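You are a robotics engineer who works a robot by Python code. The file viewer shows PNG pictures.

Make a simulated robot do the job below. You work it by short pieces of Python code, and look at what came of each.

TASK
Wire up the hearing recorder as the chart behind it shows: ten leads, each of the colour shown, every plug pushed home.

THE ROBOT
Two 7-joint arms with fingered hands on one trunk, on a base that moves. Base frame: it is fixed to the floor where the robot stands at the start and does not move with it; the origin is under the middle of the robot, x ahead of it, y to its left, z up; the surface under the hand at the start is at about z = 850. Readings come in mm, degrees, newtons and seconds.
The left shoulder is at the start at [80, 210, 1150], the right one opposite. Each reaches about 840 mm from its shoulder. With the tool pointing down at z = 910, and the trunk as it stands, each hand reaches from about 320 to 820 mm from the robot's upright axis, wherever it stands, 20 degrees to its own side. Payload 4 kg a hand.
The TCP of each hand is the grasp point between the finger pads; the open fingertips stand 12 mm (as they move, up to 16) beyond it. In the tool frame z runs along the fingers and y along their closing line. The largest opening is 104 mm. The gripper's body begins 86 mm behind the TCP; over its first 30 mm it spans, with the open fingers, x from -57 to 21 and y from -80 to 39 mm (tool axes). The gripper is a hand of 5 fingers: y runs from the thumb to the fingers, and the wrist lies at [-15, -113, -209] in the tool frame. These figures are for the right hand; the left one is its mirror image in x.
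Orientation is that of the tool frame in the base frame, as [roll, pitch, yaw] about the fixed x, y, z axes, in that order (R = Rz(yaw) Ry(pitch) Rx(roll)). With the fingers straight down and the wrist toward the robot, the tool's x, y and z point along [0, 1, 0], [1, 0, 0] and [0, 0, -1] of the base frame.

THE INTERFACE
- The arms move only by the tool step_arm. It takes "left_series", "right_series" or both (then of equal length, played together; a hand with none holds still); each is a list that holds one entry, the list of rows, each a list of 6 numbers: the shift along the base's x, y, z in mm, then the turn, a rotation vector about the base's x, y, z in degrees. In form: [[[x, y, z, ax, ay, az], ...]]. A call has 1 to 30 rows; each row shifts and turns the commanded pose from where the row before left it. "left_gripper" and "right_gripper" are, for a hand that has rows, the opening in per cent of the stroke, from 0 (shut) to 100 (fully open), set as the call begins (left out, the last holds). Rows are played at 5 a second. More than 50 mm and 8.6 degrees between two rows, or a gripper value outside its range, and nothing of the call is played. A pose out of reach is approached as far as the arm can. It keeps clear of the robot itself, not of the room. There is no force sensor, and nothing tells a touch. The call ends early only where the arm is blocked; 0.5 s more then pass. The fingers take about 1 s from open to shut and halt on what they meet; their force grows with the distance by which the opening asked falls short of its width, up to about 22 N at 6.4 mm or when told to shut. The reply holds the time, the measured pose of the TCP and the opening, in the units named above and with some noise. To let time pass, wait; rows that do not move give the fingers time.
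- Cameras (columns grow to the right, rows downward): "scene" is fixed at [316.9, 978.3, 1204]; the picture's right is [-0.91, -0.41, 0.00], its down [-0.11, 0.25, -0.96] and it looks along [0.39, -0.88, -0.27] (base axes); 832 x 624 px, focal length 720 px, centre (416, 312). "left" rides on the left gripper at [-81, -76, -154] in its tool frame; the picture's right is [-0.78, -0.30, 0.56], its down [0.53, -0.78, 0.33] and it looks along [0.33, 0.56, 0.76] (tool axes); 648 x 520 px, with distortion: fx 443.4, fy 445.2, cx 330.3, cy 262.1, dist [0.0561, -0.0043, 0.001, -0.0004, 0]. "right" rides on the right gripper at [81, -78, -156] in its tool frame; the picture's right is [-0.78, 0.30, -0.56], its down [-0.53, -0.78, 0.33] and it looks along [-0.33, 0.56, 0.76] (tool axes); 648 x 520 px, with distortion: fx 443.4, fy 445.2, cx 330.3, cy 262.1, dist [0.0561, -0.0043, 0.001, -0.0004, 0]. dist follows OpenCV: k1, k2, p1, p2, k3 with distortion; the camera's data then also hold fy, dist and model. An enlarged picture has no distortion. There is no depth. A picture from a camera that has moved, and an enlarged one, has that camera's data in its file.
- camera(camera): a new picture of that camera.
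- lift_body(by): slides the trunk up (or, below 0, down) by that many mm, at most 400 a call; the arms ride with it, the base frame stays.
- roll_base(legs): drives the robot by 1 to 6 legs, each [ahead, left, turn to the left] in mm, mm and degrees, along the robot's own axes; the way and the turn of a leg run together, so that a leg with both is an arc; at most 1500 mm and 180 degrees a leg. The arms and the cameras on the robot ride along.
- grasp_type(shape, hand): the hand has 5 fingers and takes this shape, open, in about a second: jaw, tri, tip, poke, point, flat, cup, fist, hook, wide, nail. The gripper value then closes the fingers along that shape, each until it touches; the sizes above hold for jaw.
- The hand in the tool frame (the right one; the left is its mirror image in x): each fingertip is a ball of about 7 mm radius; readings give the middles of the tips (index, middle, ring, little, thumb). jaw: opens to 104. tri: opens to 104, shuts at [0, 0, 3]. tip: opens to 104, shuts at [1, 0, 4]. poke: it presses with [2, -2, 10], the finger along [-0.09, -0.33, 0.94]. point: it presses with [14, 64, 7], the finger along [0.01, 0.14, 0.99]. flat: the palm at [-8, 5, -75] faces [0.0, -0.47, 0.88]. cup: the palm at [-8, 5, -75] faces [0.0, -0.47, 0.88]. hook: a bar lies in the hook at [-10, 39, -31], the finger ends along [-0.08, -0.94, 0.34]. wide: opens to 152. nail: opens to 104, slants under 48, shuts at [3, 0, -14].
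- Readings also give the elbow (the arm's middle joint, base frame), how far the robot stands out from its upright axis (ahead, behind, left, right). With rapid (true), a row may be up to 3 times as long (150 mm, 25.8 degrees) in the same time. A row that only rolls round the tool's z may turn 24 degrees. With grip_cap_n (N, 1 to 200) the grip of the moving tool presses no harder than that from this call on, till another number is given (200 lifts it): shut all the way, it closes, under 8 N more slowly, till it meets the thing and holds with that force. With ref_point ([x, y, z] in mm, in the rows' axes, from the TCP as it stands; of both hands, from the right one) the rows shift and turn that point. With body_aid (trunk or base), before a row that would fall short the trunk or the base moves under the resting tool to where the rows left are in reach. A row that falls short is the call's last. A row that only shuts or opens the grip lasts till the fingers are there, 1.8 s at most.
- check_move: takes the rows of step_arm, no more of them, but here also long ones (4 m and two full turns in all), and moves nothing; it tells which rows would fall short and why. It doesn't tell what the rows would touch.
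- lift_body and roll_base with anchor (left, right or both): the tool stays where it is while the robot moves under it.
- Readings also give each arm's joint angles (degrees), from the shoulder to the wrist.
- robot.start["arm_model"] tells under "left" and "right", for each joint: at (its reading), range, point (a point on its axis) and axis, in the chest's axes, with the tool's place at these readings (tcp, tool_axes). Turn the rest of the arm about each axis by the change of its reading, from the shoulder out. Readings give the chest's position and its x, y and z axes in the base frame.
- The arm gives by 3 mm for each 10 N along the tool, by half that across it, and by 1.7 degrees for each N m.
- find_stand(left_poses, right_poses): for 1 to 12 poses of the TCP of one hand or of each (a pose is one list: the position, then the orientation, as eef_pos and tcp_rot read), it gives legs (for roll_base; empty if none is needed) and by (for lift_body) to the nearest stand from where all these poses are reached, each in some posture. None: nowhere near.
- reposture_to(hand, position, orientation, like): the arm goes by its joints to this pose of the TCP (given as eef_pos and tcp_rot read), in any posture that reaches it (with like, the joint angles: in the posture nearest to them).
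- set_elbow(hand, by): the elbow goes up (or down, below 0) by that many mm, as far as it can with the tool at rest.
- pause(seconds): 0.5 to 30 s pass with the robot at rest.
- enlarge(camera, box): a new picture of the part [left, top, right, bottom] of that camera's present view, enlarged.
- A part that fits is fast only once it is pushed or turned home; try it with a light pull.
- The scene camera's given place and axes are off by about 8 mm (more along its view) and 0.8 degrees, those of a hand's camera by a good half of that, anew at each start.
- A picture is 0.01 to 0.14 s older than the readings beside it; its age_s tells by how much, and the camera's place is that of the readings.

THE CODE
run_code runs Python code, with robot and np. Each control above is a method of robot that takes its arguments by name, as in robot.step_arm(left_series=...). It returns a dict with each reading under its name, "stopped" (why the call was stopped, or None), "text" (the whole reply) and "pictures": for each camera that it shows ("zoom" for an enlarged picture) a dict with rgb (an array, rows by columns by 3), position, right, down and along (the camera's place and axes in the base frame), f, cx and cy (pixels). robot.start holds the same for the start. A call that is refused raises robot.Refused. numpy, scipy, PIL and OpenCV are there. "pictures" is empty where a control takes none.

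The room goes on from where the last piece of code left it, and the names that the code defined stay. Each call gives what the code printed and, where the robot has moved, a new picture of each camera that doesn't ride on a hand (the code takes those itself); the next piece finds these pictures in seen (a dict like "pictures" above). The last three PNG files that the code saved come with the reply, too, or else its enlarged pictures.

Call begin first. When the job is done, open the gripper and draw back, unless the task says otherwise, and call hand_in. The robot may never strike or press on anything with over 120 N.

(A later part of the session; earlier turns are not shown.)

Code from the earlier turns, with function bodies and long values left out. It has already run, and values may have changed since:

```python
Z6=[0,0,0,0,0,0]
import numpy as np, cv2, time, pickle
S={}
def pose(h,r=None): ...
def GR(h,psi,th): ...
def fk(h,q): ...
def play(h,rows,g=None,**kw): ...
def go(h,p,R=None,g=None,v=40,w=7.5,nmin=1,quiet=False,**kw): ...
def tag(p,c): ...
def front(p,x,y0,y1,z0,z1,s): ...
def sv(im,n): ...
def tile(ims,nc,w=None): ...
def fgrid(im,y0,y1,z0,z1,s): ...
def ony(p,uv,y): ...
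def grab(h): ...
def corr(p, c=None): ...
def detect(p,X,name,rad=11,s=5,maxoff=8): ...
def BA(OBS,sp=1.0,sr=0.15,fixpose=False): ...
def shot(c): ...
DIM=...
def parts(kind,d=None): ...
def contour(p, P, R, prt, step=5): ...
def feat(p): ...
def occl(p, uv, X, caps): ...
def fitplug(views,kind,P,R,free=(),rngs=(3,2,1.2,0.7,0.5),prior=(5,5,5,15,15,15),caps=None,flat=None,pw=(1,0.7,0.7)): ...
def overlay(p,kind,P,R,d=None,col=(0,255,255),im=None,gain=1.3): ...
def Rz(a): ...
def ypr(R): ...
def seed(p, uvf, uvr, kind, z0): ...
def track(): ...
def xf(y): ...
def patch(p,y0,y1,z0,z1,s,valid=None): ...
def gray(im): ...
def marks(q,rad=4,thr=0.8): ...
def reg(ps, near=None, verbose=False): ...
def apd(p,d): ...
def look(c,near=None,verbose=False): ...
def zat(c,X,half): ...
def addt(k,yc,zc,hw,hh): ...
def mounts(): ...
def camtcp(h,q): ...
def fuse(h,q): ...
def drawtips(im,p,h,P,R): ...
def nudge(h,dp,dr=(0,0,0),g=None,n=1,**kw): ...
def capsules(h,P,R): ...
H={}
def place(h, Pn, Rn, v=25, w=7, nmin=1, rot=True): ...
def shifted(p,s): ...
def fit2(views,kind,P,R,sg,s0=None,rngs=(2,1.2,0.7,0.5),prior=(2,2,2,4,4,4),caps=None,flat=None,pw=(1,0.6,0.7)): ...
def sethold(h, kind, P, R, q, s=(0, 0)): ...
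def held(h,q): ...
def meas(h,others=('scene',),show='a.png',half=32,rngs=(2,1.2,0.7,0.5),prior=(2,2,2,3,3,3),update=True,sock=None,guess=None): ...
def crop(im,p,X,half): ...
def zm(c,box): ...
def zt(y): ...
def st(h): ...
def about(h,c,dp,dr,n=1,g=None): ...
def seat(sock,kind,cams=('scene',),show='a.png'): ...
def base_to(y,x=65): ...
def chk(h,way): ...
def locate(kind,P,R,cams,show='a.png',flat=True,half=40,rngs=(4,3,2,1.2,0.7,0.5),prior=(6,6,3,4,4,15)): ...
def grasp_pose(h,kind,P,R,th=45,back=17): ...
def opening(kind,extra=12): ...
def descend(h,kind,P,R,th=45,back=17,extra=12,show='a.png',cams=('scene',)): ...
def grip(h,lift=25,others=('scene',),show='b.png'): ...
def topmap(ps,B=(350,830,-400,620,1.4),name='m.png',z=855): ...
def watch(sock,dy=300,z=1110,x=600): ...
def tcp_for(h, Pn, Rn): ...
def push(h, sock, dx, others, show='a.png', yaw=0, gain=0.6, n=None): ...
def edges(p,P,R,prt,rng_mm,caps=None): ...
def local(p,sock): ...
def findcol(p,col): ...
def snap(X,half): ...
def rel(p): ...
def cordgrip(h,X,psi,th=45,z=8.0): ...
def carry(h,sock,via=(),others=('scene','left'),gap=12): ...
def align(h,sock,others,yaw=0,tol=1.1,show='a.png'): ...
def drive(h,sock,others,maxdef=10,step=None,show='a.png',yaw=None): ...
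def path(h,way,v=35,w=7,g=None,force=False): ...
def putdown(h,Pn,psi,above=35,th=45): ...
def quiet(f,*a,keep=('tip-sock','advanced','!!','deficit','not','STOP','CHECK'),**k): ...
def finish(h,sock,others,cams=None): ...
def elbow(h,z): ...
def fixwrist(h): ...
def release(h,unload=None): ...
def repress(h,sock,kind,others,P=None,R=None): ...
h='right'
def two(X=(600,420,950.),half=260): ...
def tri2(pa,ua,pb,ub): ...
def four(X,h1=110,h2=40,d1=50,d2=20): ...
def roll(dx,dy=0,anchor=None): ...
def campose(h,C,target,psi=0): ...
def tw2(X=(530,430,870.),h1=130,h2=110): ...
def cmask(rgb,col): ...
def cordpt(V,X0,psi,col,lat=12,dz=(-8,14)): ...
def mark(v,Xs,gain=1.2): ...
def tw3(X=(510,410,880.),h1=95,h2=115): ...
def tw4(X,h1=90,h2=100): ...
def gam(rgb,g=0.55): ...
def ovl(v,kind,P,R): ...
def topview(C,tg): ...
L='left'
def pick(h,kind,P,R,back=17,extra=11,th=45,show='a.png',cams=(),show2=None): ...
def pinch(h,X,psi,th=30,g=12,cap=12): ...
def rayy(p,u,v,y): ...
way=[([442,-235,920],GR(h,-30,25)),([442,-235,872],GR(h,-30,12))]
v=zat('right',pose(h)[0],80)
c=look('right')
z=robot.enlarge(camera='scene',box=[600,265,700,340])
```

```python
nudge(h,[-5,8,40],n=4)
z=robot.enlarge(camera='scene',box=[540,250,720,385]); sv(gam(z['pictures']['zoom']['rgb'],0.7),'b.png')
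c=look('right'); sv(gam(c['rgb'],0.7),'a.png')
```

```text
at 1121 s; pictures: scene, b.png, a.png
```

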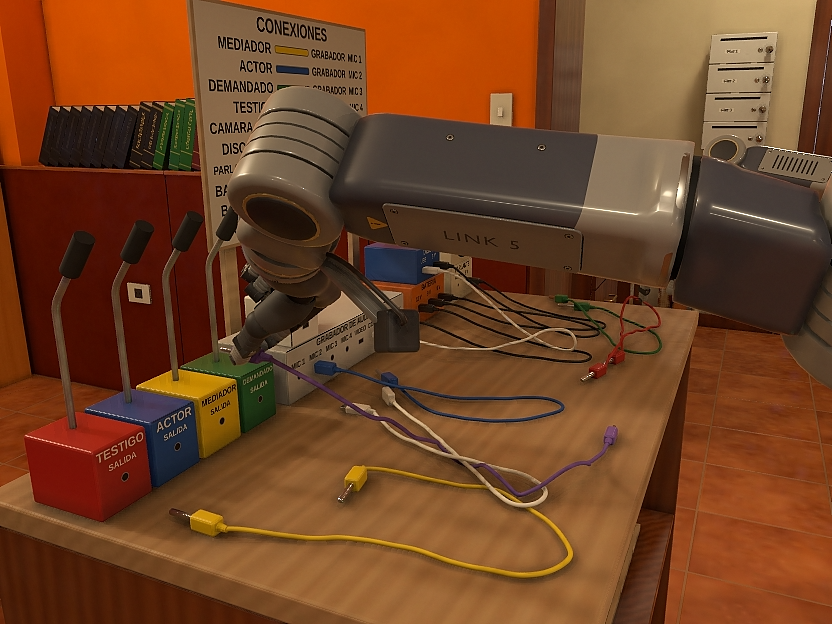

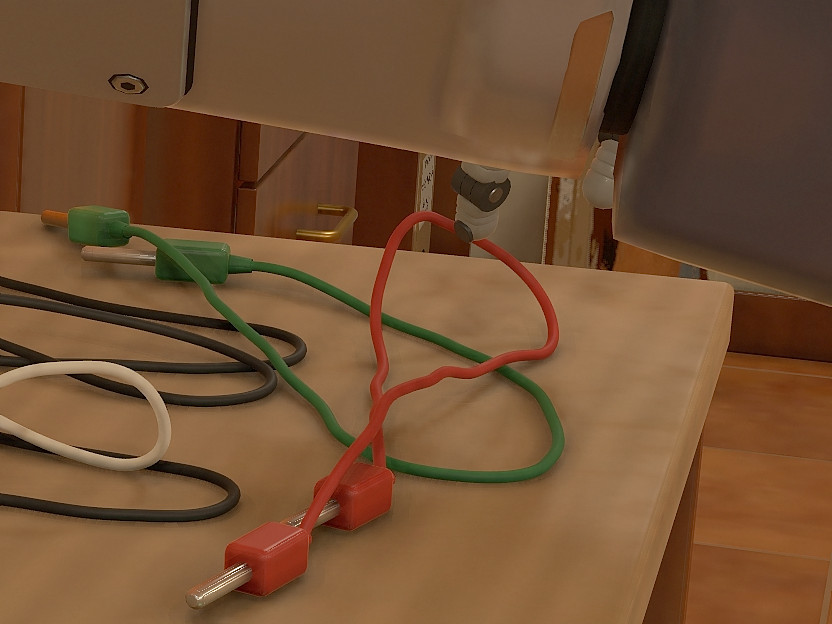

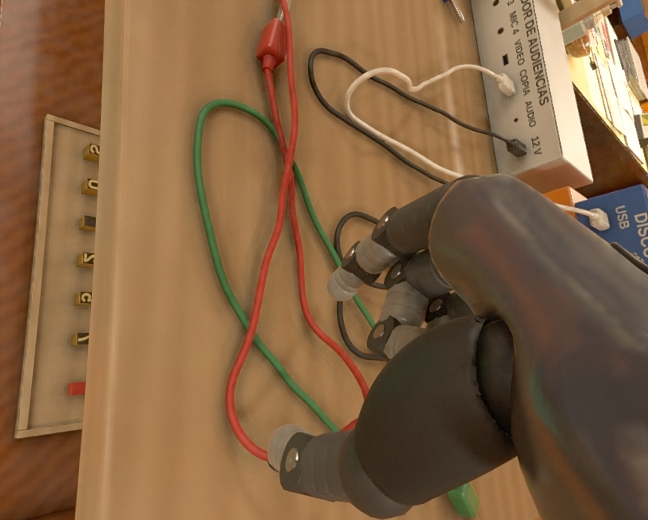

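```python
nudge(h,[0,0,90],n=3)
way=[([470,-100,1100],GR(h,-10,35)),([520,120,1080],GR(h,0,30)),([560,270,1010],GR(h,10,25))]
print(chk(h,way)); path(h,way,g=25)
c=look('right'); sv(gam(c['rgb'],0.8),'a.png')
z=robot.enlarge(camera='scene',box=[320,360,600,570]); sv(gam(z['pictures']['zoom']['rgb'],0.75),'b.png')
```

```text
True
right at [ 561.5  270.3 1009.4] err [ 1.5  0.3 -0.6] [-0.18 -0.03 -0.08] elbow [282.7, -48.9, 1139.2] q [ 12.  82. -68.  54.  94. -65. -74.]
at 1127 s; pictures: scene, a.png, b.png
```

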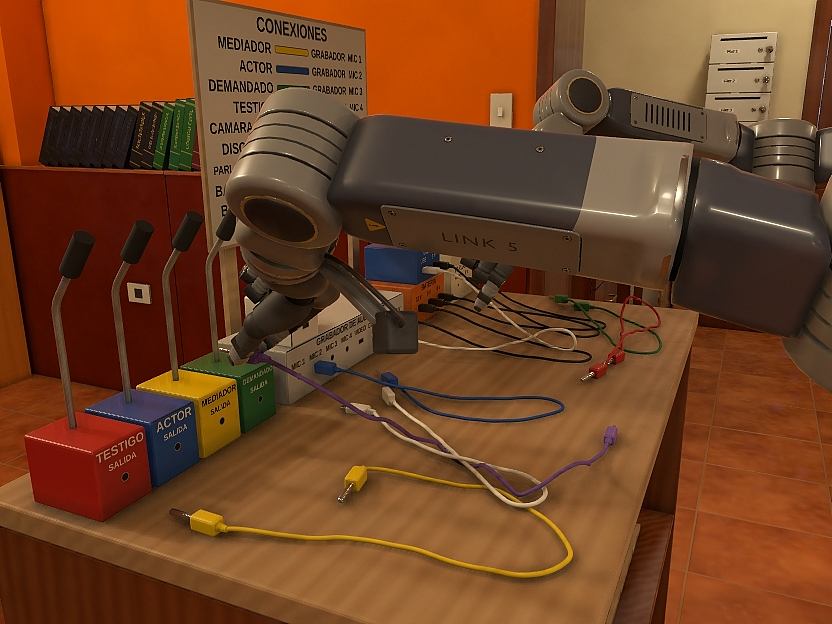

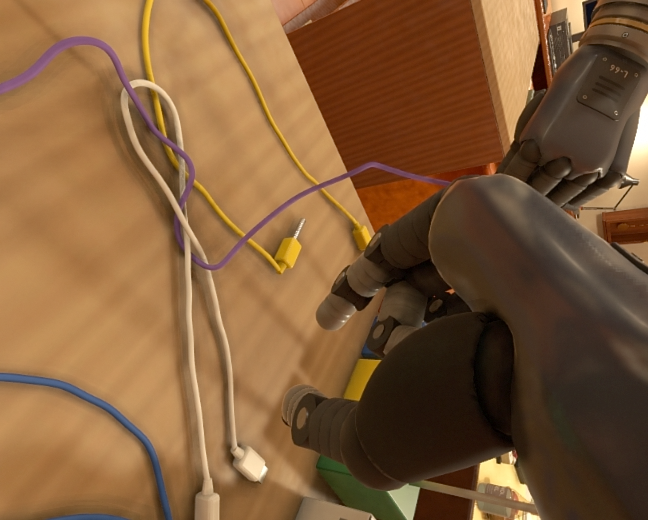

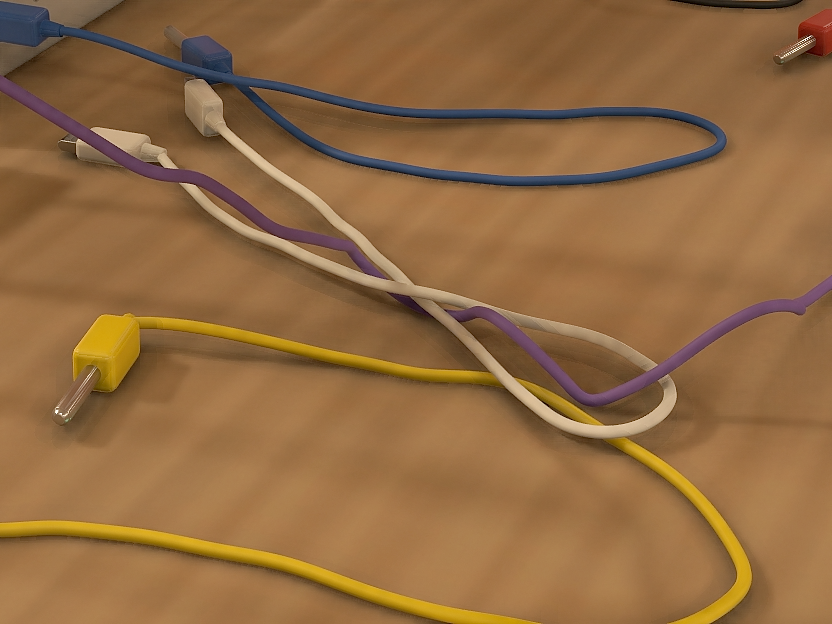

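```python
z=robot.enlarge(camera='right',box=[90,110,290,290]); sv(gam(z['pictures']['zoom']['rgb'],0.9),'a.png')
z=robot.enlarge(camera='scene',box=[400,415,550,520]); sv(gam(z['pictures']['zoom']['rgb'],0.75),'b.png')
topmap([c],B=(380,830,130,620,1.6))
```

```text
at 1127 s; pictures: a.png, b.png, m.png
```

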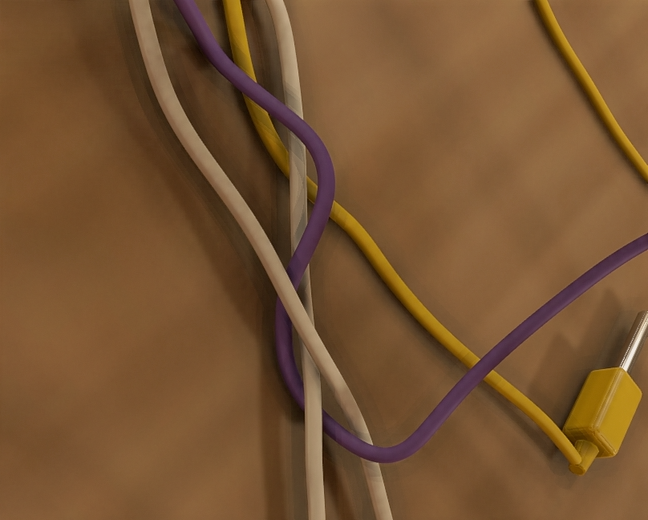

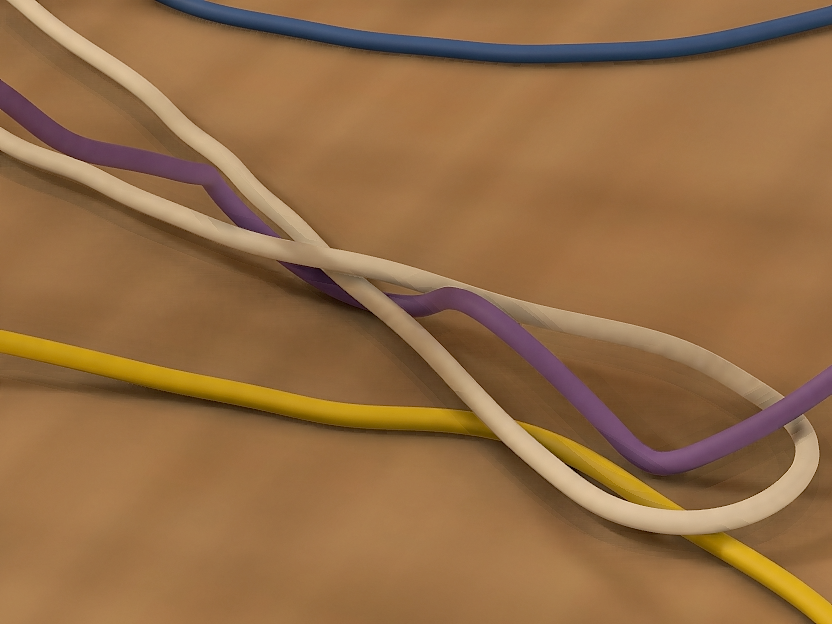

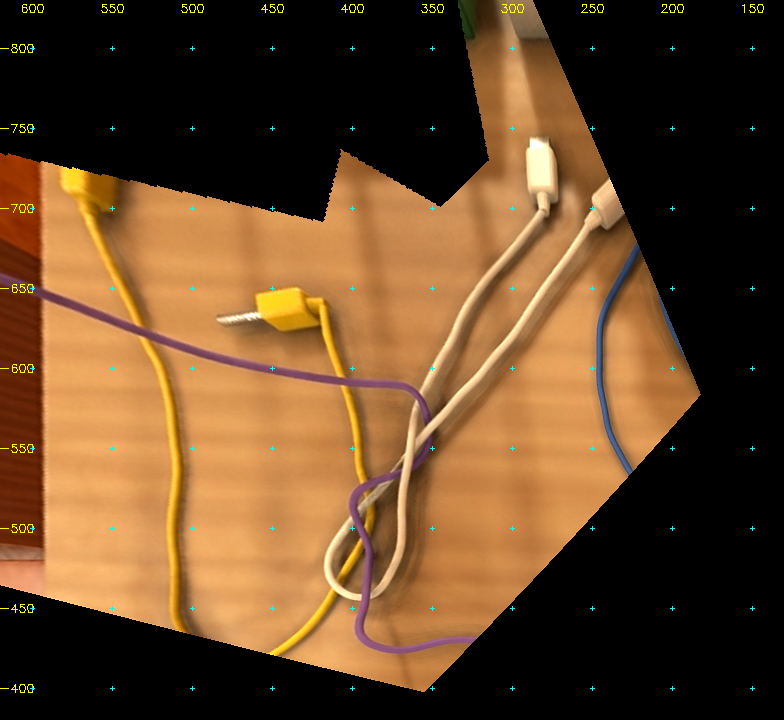

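```python
path(h,[([560,250,1010],GR(h,3,45))])
roll(110,20,anchor='left')
path(h,[([680,280,965],GR(h,3,45))])
P,R=locate('usb',np.array([728,283,856.]),Rz(3),('scene','right','left'),show='a.png')[:2]
print(P,ypr(R)); c=look('right'); sv(gam(c['rgb'],0.8),'b.png')
```

```text
right at [ 558.6  250.1 1011.8] err [-1.4  0.1  1.8] [-0.14 -0.11 -0.14] elbow [248.4, -109.4, 1107.9] q [ 26.  75. -76.  80.  72. -45. -58.]
base [28.7, 263.1, 0.3] None R [666.8, 270.0, 1012.6] L [675.3, 533.1, 1016.9]
right at [680.7 278.2 964.7] err [ 0.7 -1.8 -0.3] [-0.21 -0.11 -0.11] elbow [359.8, -73.5, 1087.6] q [ 23.  70. -77.  74.  70. -40. -62.]
plug [732.47 283.49 855.01] [3.04 0.07 2.22] [(80, 95), (74, 85), (102, 110)] sh [-0.07 -0.07 -0.97  0.31  0.2  -0.71] above table -0.83
[732.47 283.49 855.01] [3.04 0.07 2.22]
at 1133 s; pictures: scene, a.png, b.png
```

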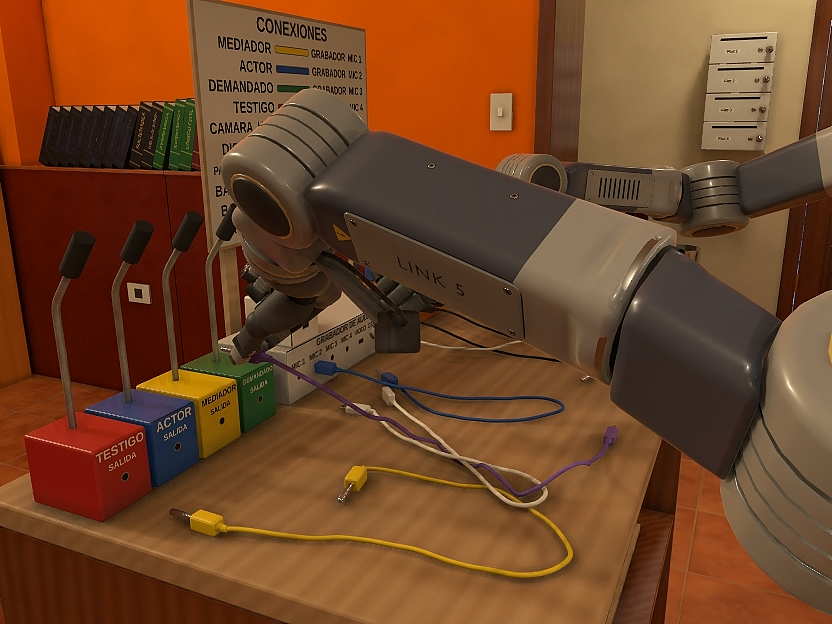

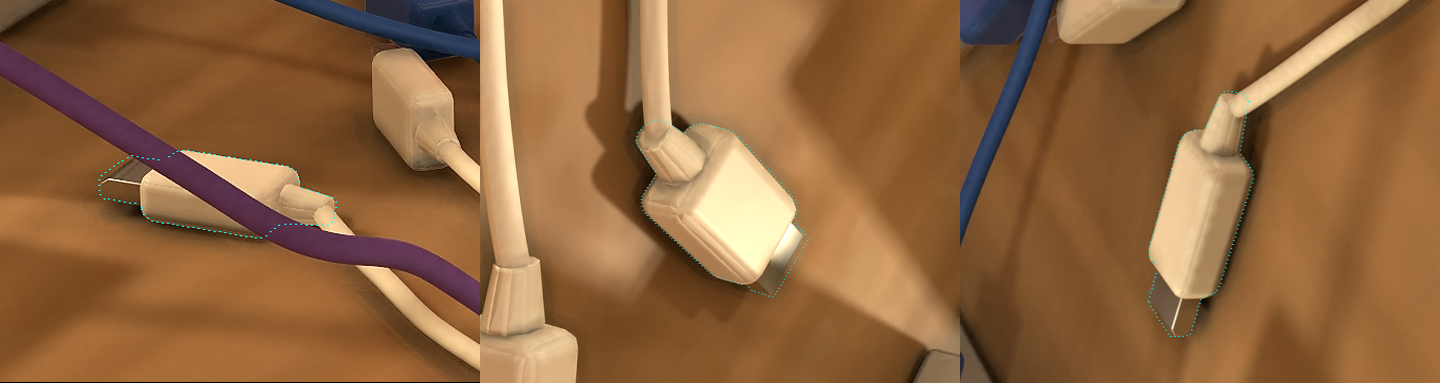

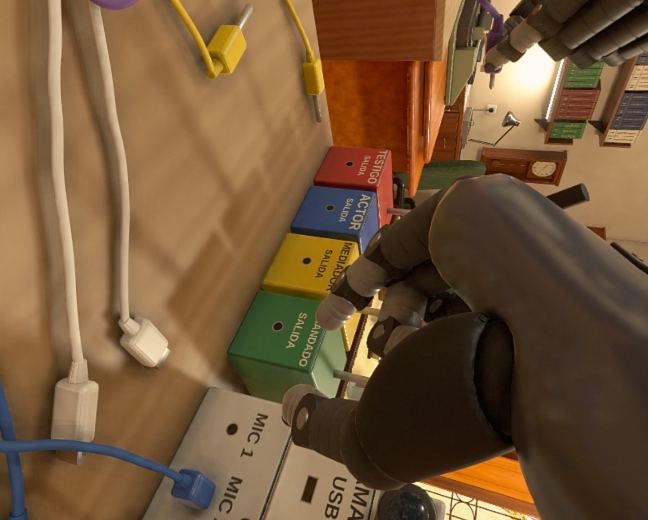

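```python
print(S['left_elbow'],S['left_joint angles'])
quiet(pick,h,'usb',P,R,show=None,back=17,extra=10)
print(S['right_gripper_width'],pose(h)[0])
G=GR(h,-20,45)
path(h,[([705,265,925],GR(h,-10,45)),([675,225,935],GR(h,-30,45))],v=15)
c=look('right'); sv(gam(c['rgb'],0.8),'a.png')
z=robot.enlarge(camera='scene',box=[320,340,600,550]); sv(gam(z['pictures']['zoom']['rgb'],0.75),'b.png')
```

```text
[255.2, 713.2, 1091.0] [54.8, 72.0, -67.0, 72.2, 99.6, -60.2, -100.5]
ypr [ 0.96 -0.74 -2.35] [(37, 39)] w 9.5
9.5 [713.3 284.2 884.8]
right at [676.3 225.1 937.3] err [1.3 0.1 2.3] [ 0.05  0.09 -0.1 ] elbow [343.5, -56.2, 1042.6] q [ 21.  62. -76.  82.  21. -56. -11.]
at 1141 s; pictures: scene, a.png, b.png
```

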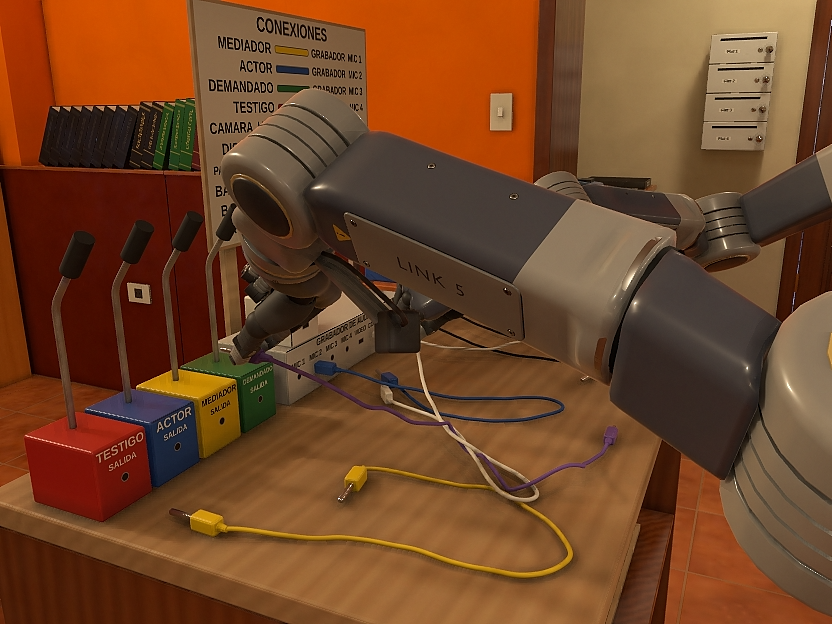

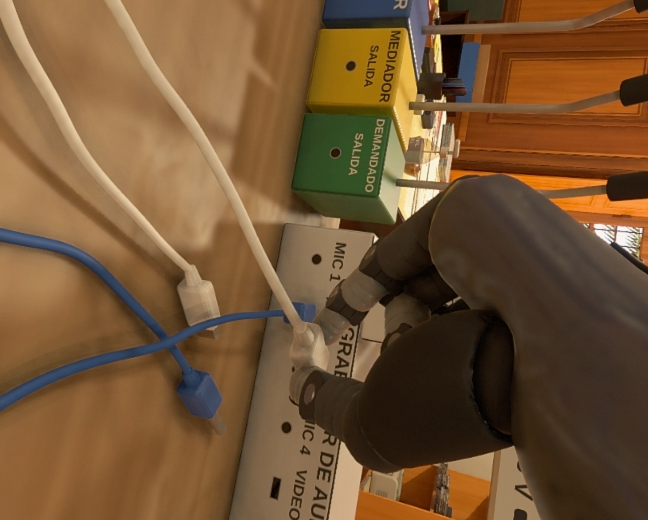

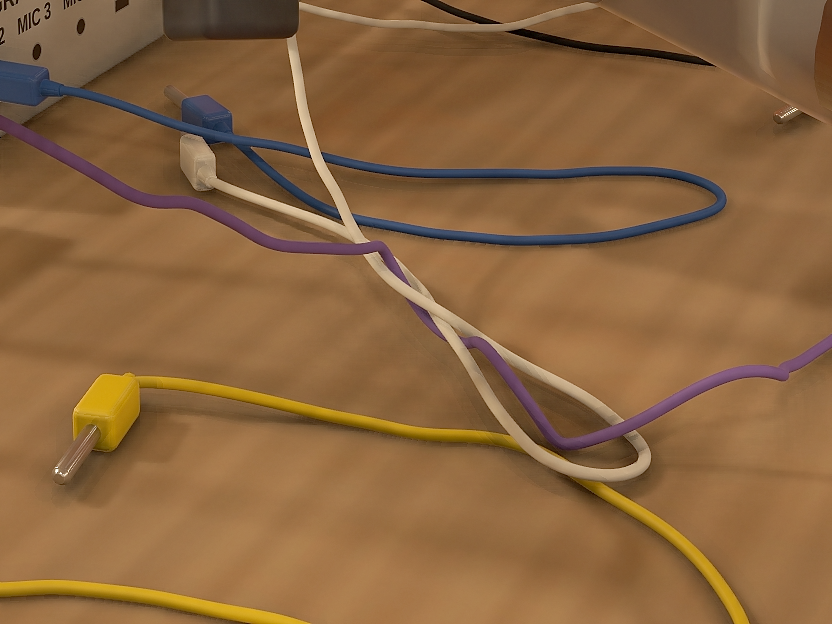

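```python
path(h,[([700,265,920],GR(h,-15,45))],v=15)
P2,R2=quiet(putdown,h,[738,300],-10)
way=[([640,180,1020],GR(h,0,45)),([560,-60,1100],GR(h,0,45))]
path(h,way)
z=robot.enlarge(camera='scene',box=[320,340,600,550]); sv(gam(z['pictures']['zoom']['rgb'],0.75),'b.png')
print(H['left'] if 'left' in H else None)
```

```text
right at [697.7 264.5 919.3] err [-2.3 -0.5 -0.7] [ 0.04 -0.11  0.27] elbow [354.8, -51.0, 1062.8] q [ 19.  65. -79.  72.  39. -40. -29.]
ypr [-16.85  -0.77  -3.27] [(35, 37)] w 9.5
right at [ 559.7  -59.9 1101.1] err [-0.3  0.1  1.1] [ 0.07 -0.1  -0.03] elbow [167.8, -230.5, 1110.9] q [ 75.  76. -60.  91. 108. -73. -93.]
{'kind': 'mini', 'p': array([  4.98,  44.74, 216.14]), 'R': array([[-0.22,  0.19, -0.96],
       [ 0.57,  0.82,  0.03],
       [ 0.79, -0.54, -0.29]]), 's': array([ 0.08, -0.19])}
at 1152 s; pictures: scene, b.png
```

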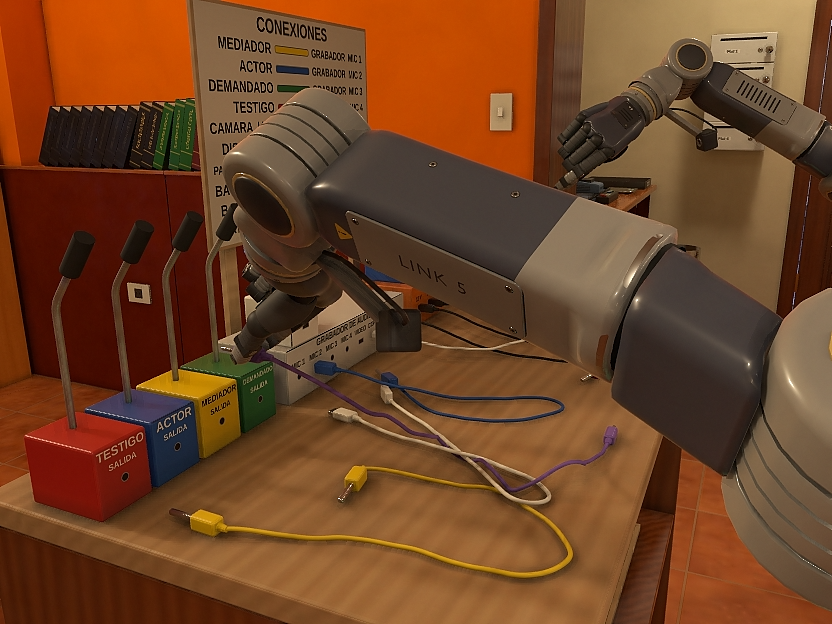

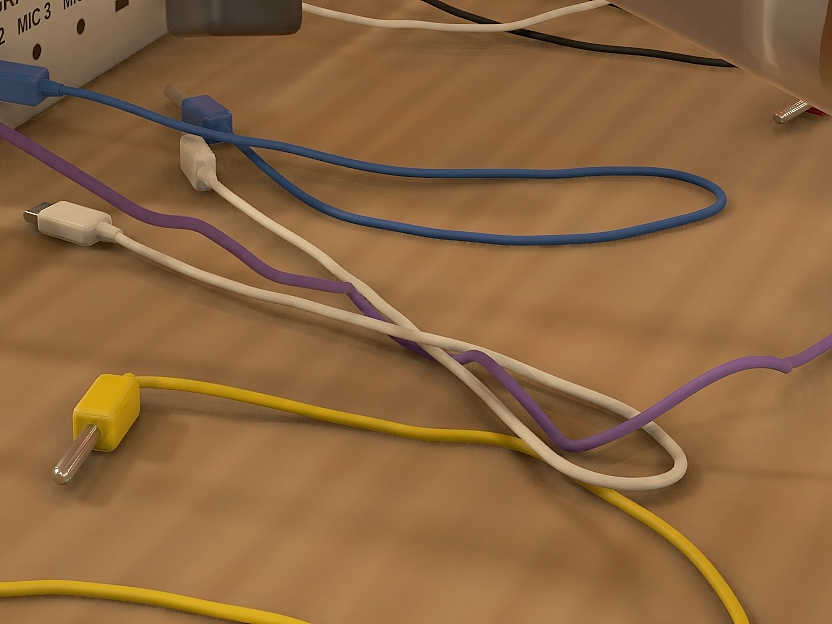

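```python
way=[([630,430,1070],GR(L,0,45)),([610,320,1090],GR(L,-15,45)),([640,220,1020],GR(L,-30,45)),([660,160,930],GR(L,-35,45))]
print(chk(L,way))
path(h,[([520,-200,1100],GR(h,0,45))])
path(L,way,v=20)
z=robot.enlarge(camera='scene',box=[320,320,620,545]); sv(gam(z['pictures']['zoom']['rgb'],0.75),'b.png')
c=look('left'); sv(gam(c['rgb'],0.8),'a.png')
```

```text
True
right at [ 520.4 -199.  1098.6] err [ 0.4  1.  -1.4] [0.14 0.4  0.14] elbow [130.9, -238.6, 1112.9] q [  83.   78.  -56.   72.  115.  -89. -114.]
left at [659.5 159.  931. ] err [-0.5 -1.   1. ] [-0.11 -0.16  0.1 ] elbow [378.3, 523.8, 1071.6] q [   7.   68.  -67.   49.  104.  -56. -118.]
at 1160 s; pictures: scene, b.png, a.png
```

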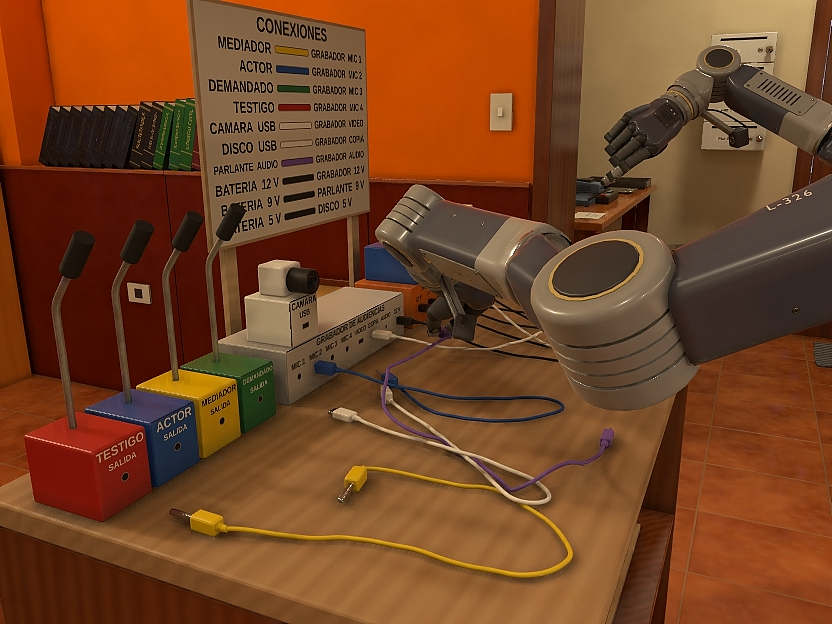

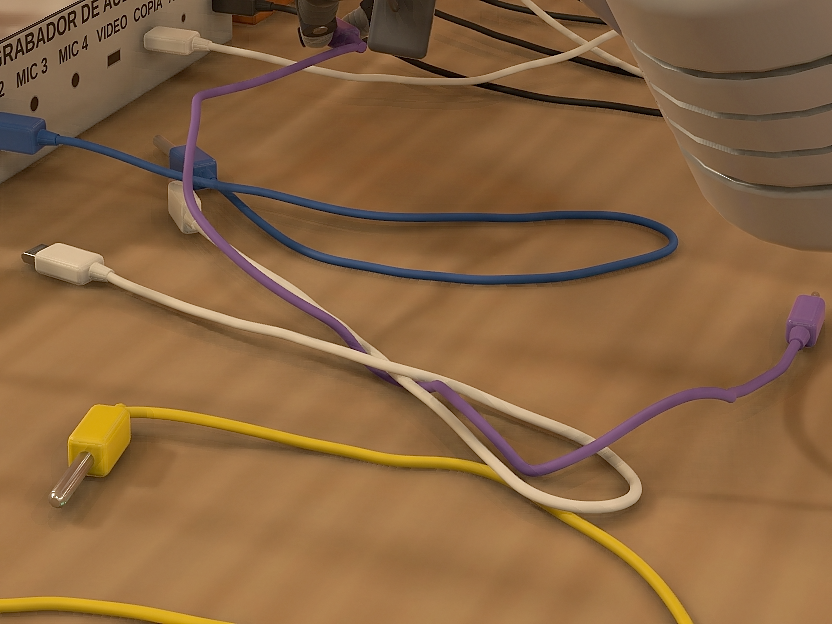

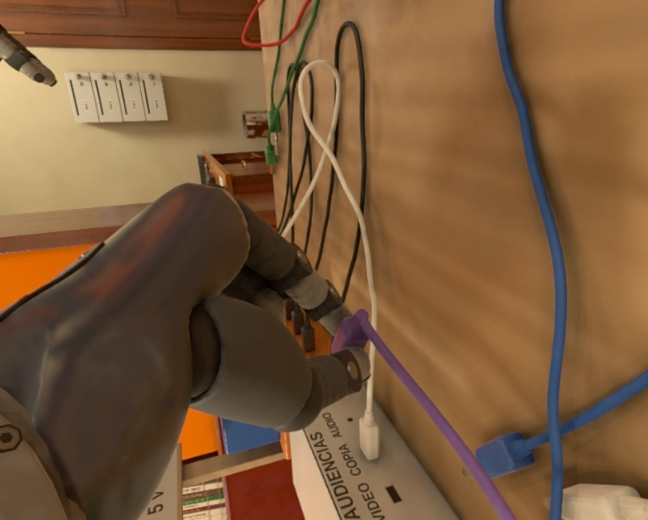

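```python
Pf,Rf=quiet(putdown,L,[660,105],-35)
path(L,[([620,250,1020],GR(L,-15,45)),([680,310,965],GR(L,-10,45))])
z=robot.enlarge(camera='scene',box=[320,320,620,545]); sv(gam(z['pictures']['zoom']['rgb'],0.75),'b.png')
c=look('left'); sv(gam(c['rgb'],0.8),'m.png')
P,R=locate('usb',P2,R2,('scene','left'),show='a.png')[:2]
```

```text
ypr [-34.39  -2.49   3.46] [(28, 28)] w 4.1
left at [678.1 308.4 966.2] err [-1.9 -1.6  1.2] [-0.14  0.02 -0.14] elbow [330.4, 639.4, 1082.4] q [ 32.  70. -76.  73.  90. -46. -88.]
plug [738.67 300.89 854.92] [-10.03  -0.     2.49] [(95, 101), (46, 59)] sh [-0.11  0.06  0.62 -0.32] above table -0.9
at 1169 s; pictures: scene, b.png, m.png, a.png
```

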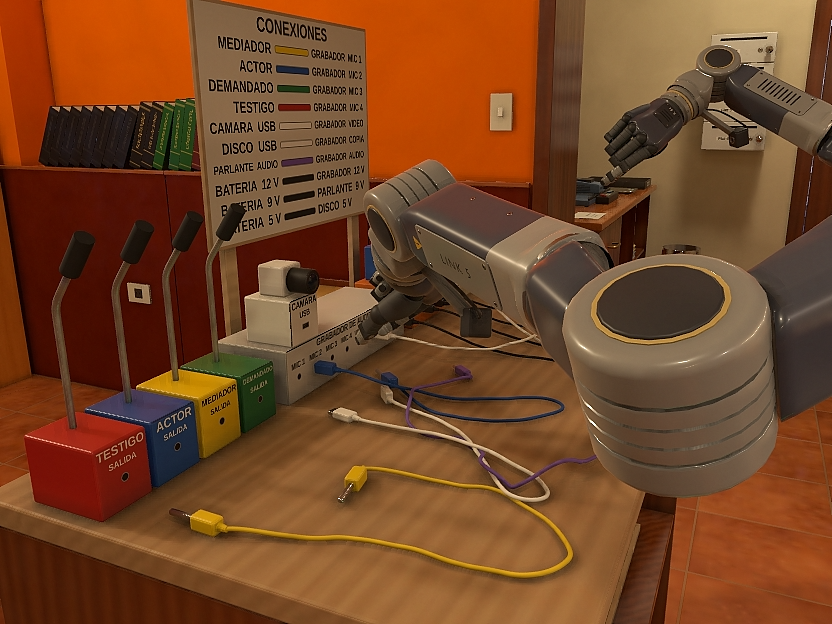

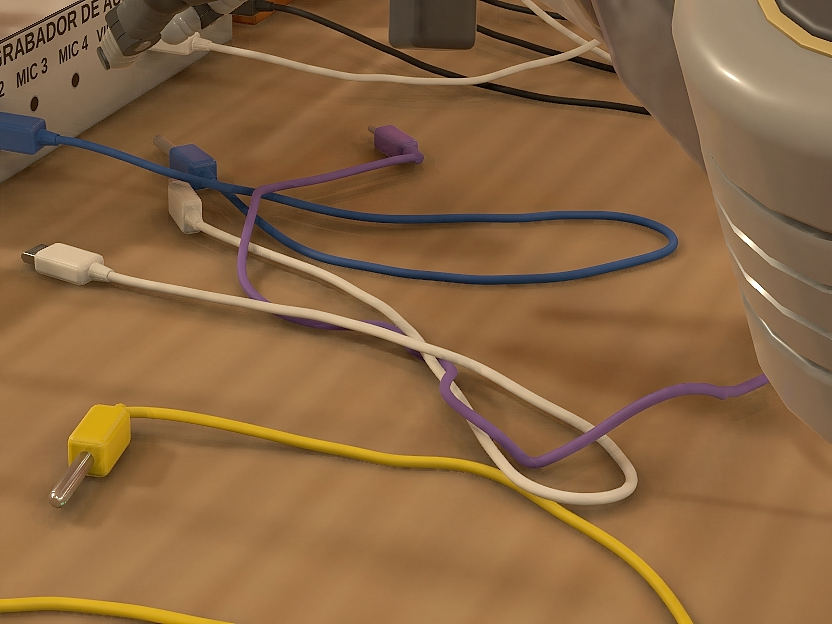

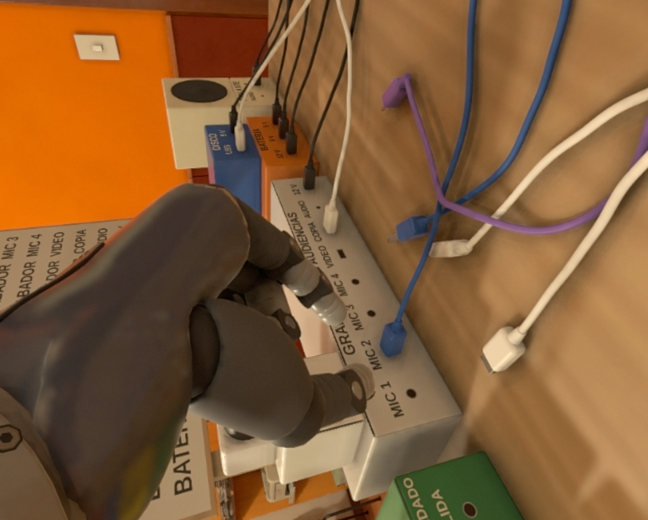

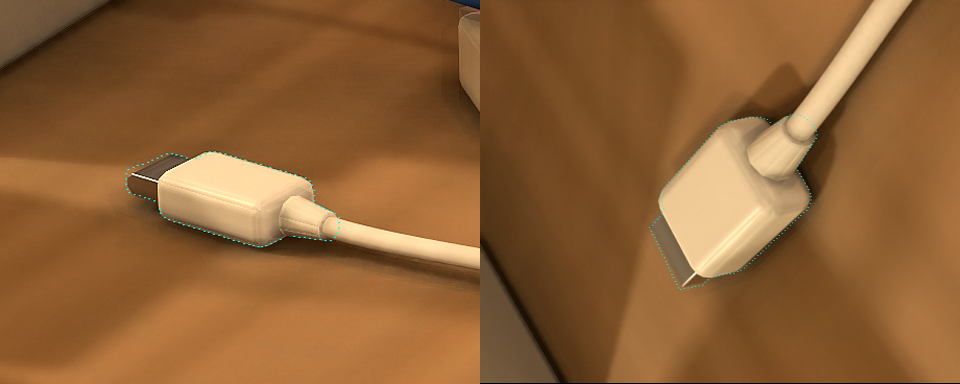

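```python
quiet(pick,L,'usb',P,R,show=None,back=17,extra=10)
print(S['left_gripper_width'],pose(L)[0])
way=[([690,305,950],GR(L,-10,45)),([630,300,1020],GR(L,-20,45)),([570,255,1030],GR(L,-30,45))]
print(chk(L,way)); path(L,way,v=18)
z=robot.enlarge(camera='scene',box=[320,280,660,535]); sv(gam(z['pictures']['zoom']['rgb'],0.75),'b.png')
```

```text
ypr [-7.73 -1.22  3.45] [(37, 37)] w 18.5
18.5 [717.4 301.1 880.5]
True
left at [ 572.9  257.2 1031.2] err [2.9 2.2 1.2] [-0.11 -0.05  0.13] elbow [330.8, 652.2, 1096.2] q [ 35.  73. -72.  88. 100. -58. -92.]
at 1180 s; pictures: scene, b.png
```

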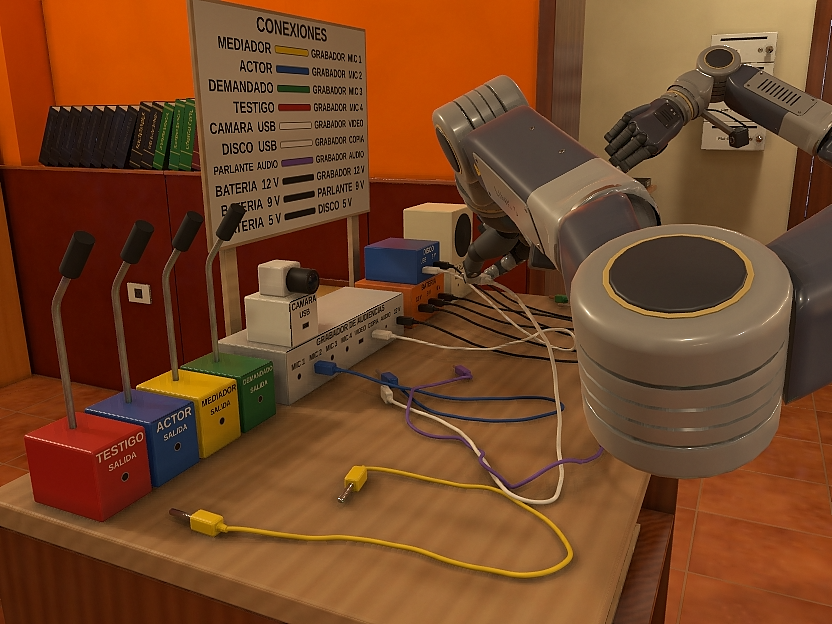

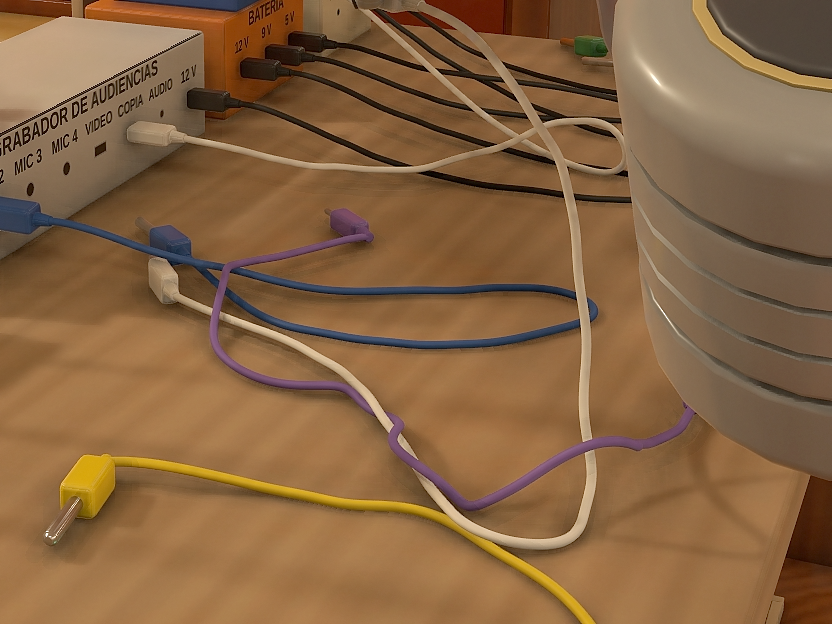

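```python
path(L,[([555,190,950],GR(L,-40,45))],v=18)
P2,R2=quiet(putdown,L,[565,130],-45)
path(L,[([540,250,1080],GR(L,-20,45))])
c=topview([560,330,1260],[580,300,852]); topmap([c],B=(380,830,30,620,1.5))
z=robot.enlarge(camera='scene',box=[320,320,640,560]); sv(gam(z['pictures']['zoom']['rgb'],0.75),'b.png')
```

```text
left at [552.2 190.3 949.8] err [-2.8  0.3 -0.2] [0.31 0.26 0.07] elbow [341.3, 603.6, 1059.5] q [  25.   65.  -77.   80.  100.  -55. -105.]
ypr [-37.55  -5.69   0.49] [(21, 26)] w 18.5
left at [ 539.4  249.7 1080.2] err [-0.6 -0.3  0.2] [ 0.03 -0.12  0.07] elbow [333.3, 661.5, 1141.9] q [ 37.  82. -72. 101.  90. -53. -64.]
left at [ 582.6  348.2 1058.7] err [-0.41 -0.39 -0.53] [-0.27  0.22  0.02] elbow [404.5, 479.1, 1234.1] q [  -2.  100.  -89.   21.  106. -112.  -57.]
at 1193 s; pictures: scene, m.png, b.png
```

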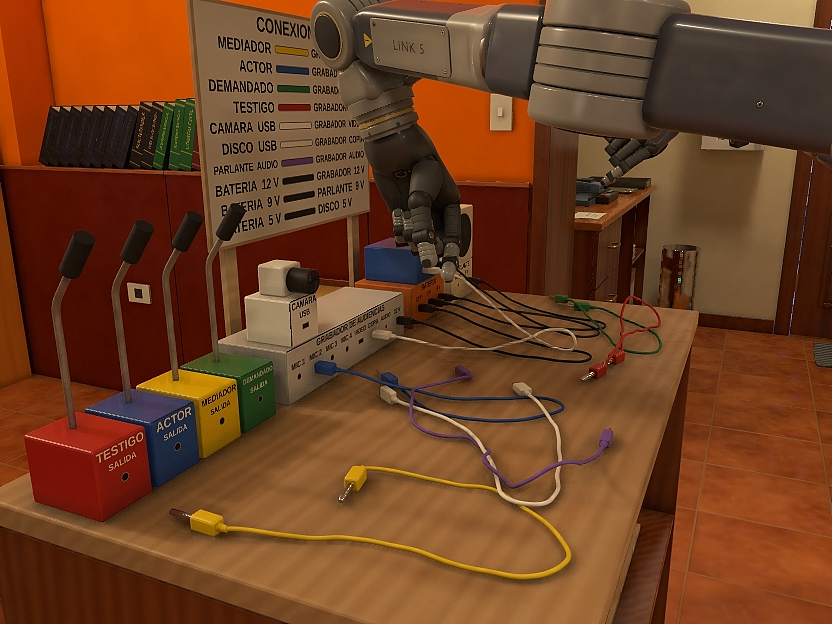

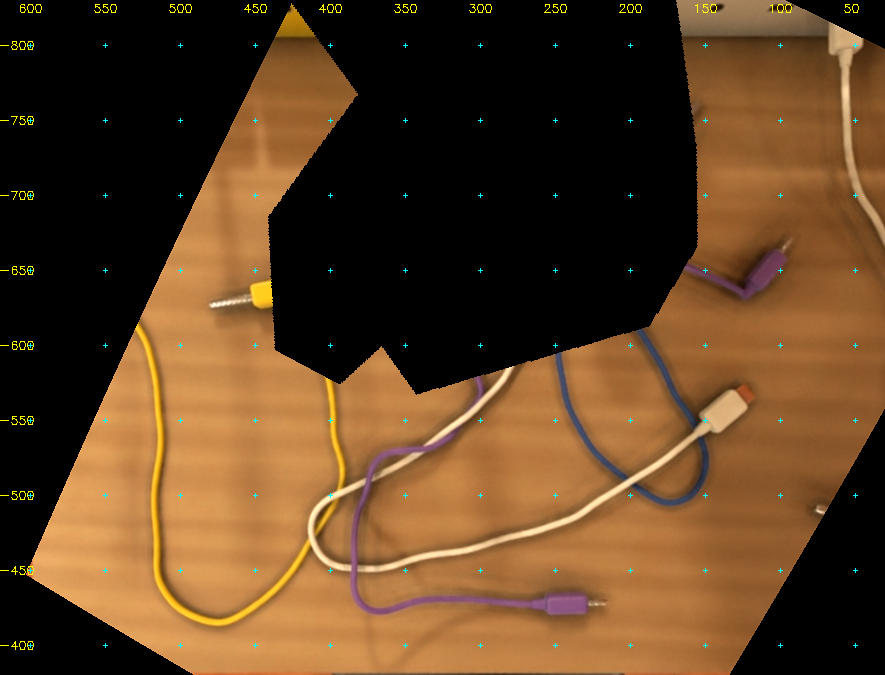

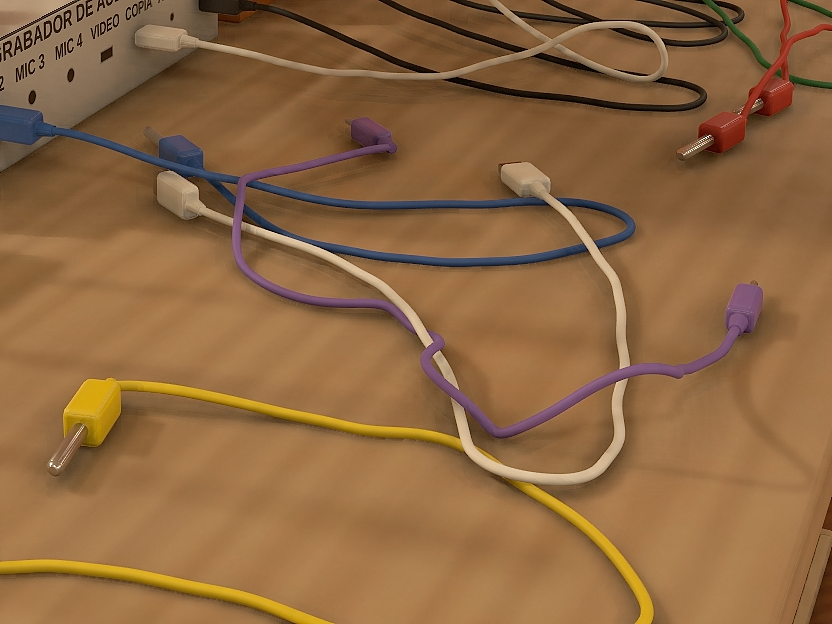

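```python
path(L,[([600,250,1050],GR(L,-20,45)),([620,140,965],GR(L,-40,45))])
P,R=locate('mini',np.array([661,101,855.]),Rz(-42),('scene','left'),show='a.png')[:2]
c=look('left'); sv(gam(c['rgb'],0.8),'b.png')
```

```text
left at [621.1 141.9 966.9] err [1.1 1.9 1.9] [-0.29 -0.02  0.39] elbow [378.0, 538.3, 1087.6] q [  10.   71.  -71.   58.  106.  -56. -113.]
plug [659.79 103.28 856.97] [-38.99   0.13   1.11] [(70, 82), (91, 92)] sh [-0.28 -0.05 -0.11 -0.71] above table 0.12
at 1197 s; pictures: scene, a.png, b.png
```

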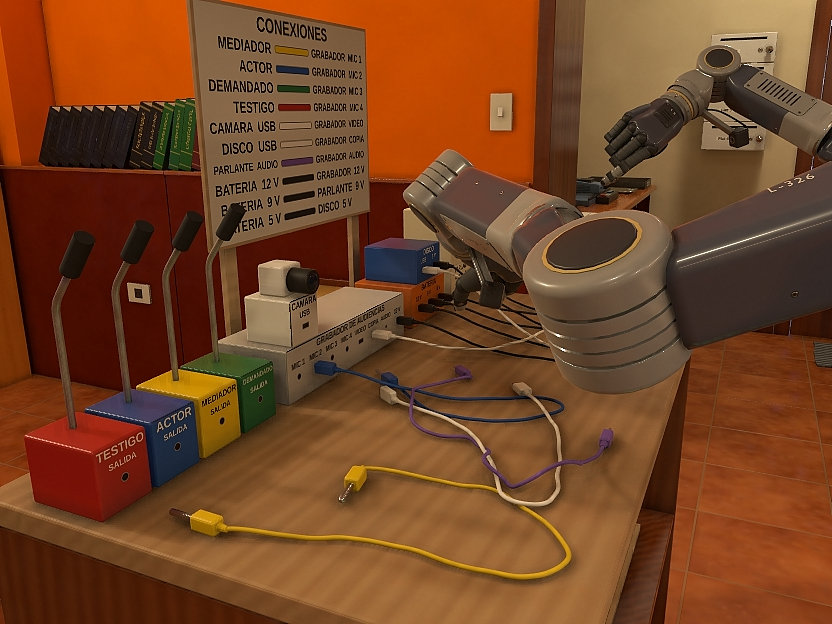

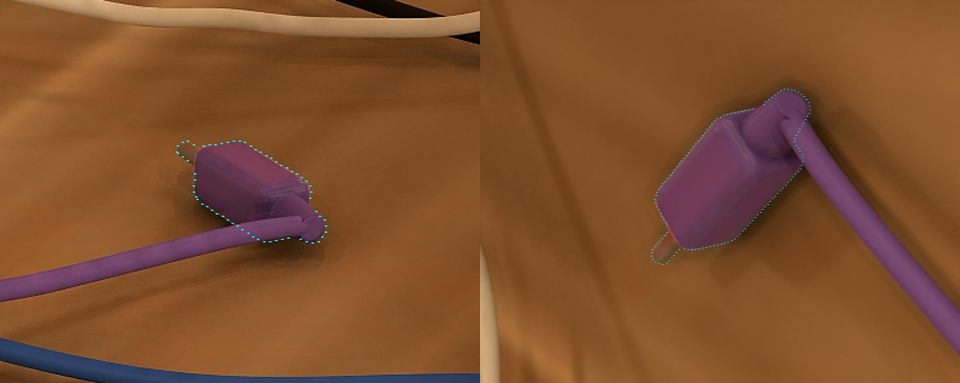

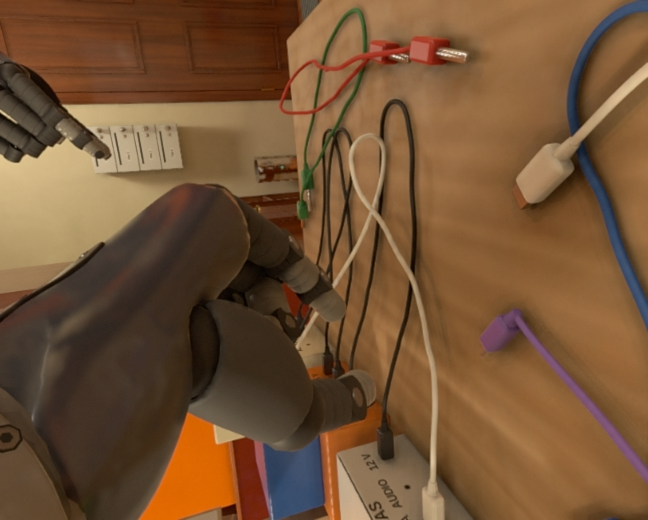

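```python
print(DIM)
quiet(pick,L,'mini',P,R,show=None,back=14,extra=9)
way=[([645,160,960],GR(L,-30,45)),([660,270,1040],GR(L,-10,45)),([690,380,1010],GR(L,10,45)),([720,430,920],GR(L,20,45))]
print(chk(L,way)); path(L,way,v=20)
z=robot.enlarge(camera='scene',box=[240,320,600,590]); sv(gam(z['pictures']['zoom']['rgb'],0.75),'b.png')
```

```text
{'jack': {'L': 27.5, 'W': 14.5, 'H': 14.5, 'r': 2.5, 'PL': 29.5, 'pw': 3.15, 'ph': 3.15, 'RL': 9.6, 'r1': 3.9, 'r2': 2.65}, 'dc': {'L': 27.5, 'W': 12.7, 'H': 12.7, 'r': 2.5, 'PL': 9.3, 'pw': 2.75, 'ph': 2.75, 'RL': 9.6, 'r1': 3.9, 'r2': 2.65}, 'mini': {'L': 27.5, 'W': 11.7, 'H': 11.7, 'r': 2.5, 'PL': 13.7, 'pw': 1.6, 'ph': 1.6, 'RL': 9.6, 'r1': 3.9, 'r2': 2.65}, 'usb': {'L': 27.3, 'W': 17.2, 'H': 10.2, 'r': 2.8, 'PL': 9.6, 'pw': 6, 'ph': 2.25, 'RL': 9.6, 'r1': 3.9, 'r2': 2.65}}
ypr [-42.55   1.62   0.82] [(27, 27)] w 4.7
True
left at [719.2 430.3 918.1] err [-0.8  0.3 -1.9] [ 0.23  0.19 -0.02] elbow [308.6, 671.2, 1088.5] q [ 40.  71. -88.  74.  60. -32. -46.]
at 1208 s; pictures: scene, b.png
```

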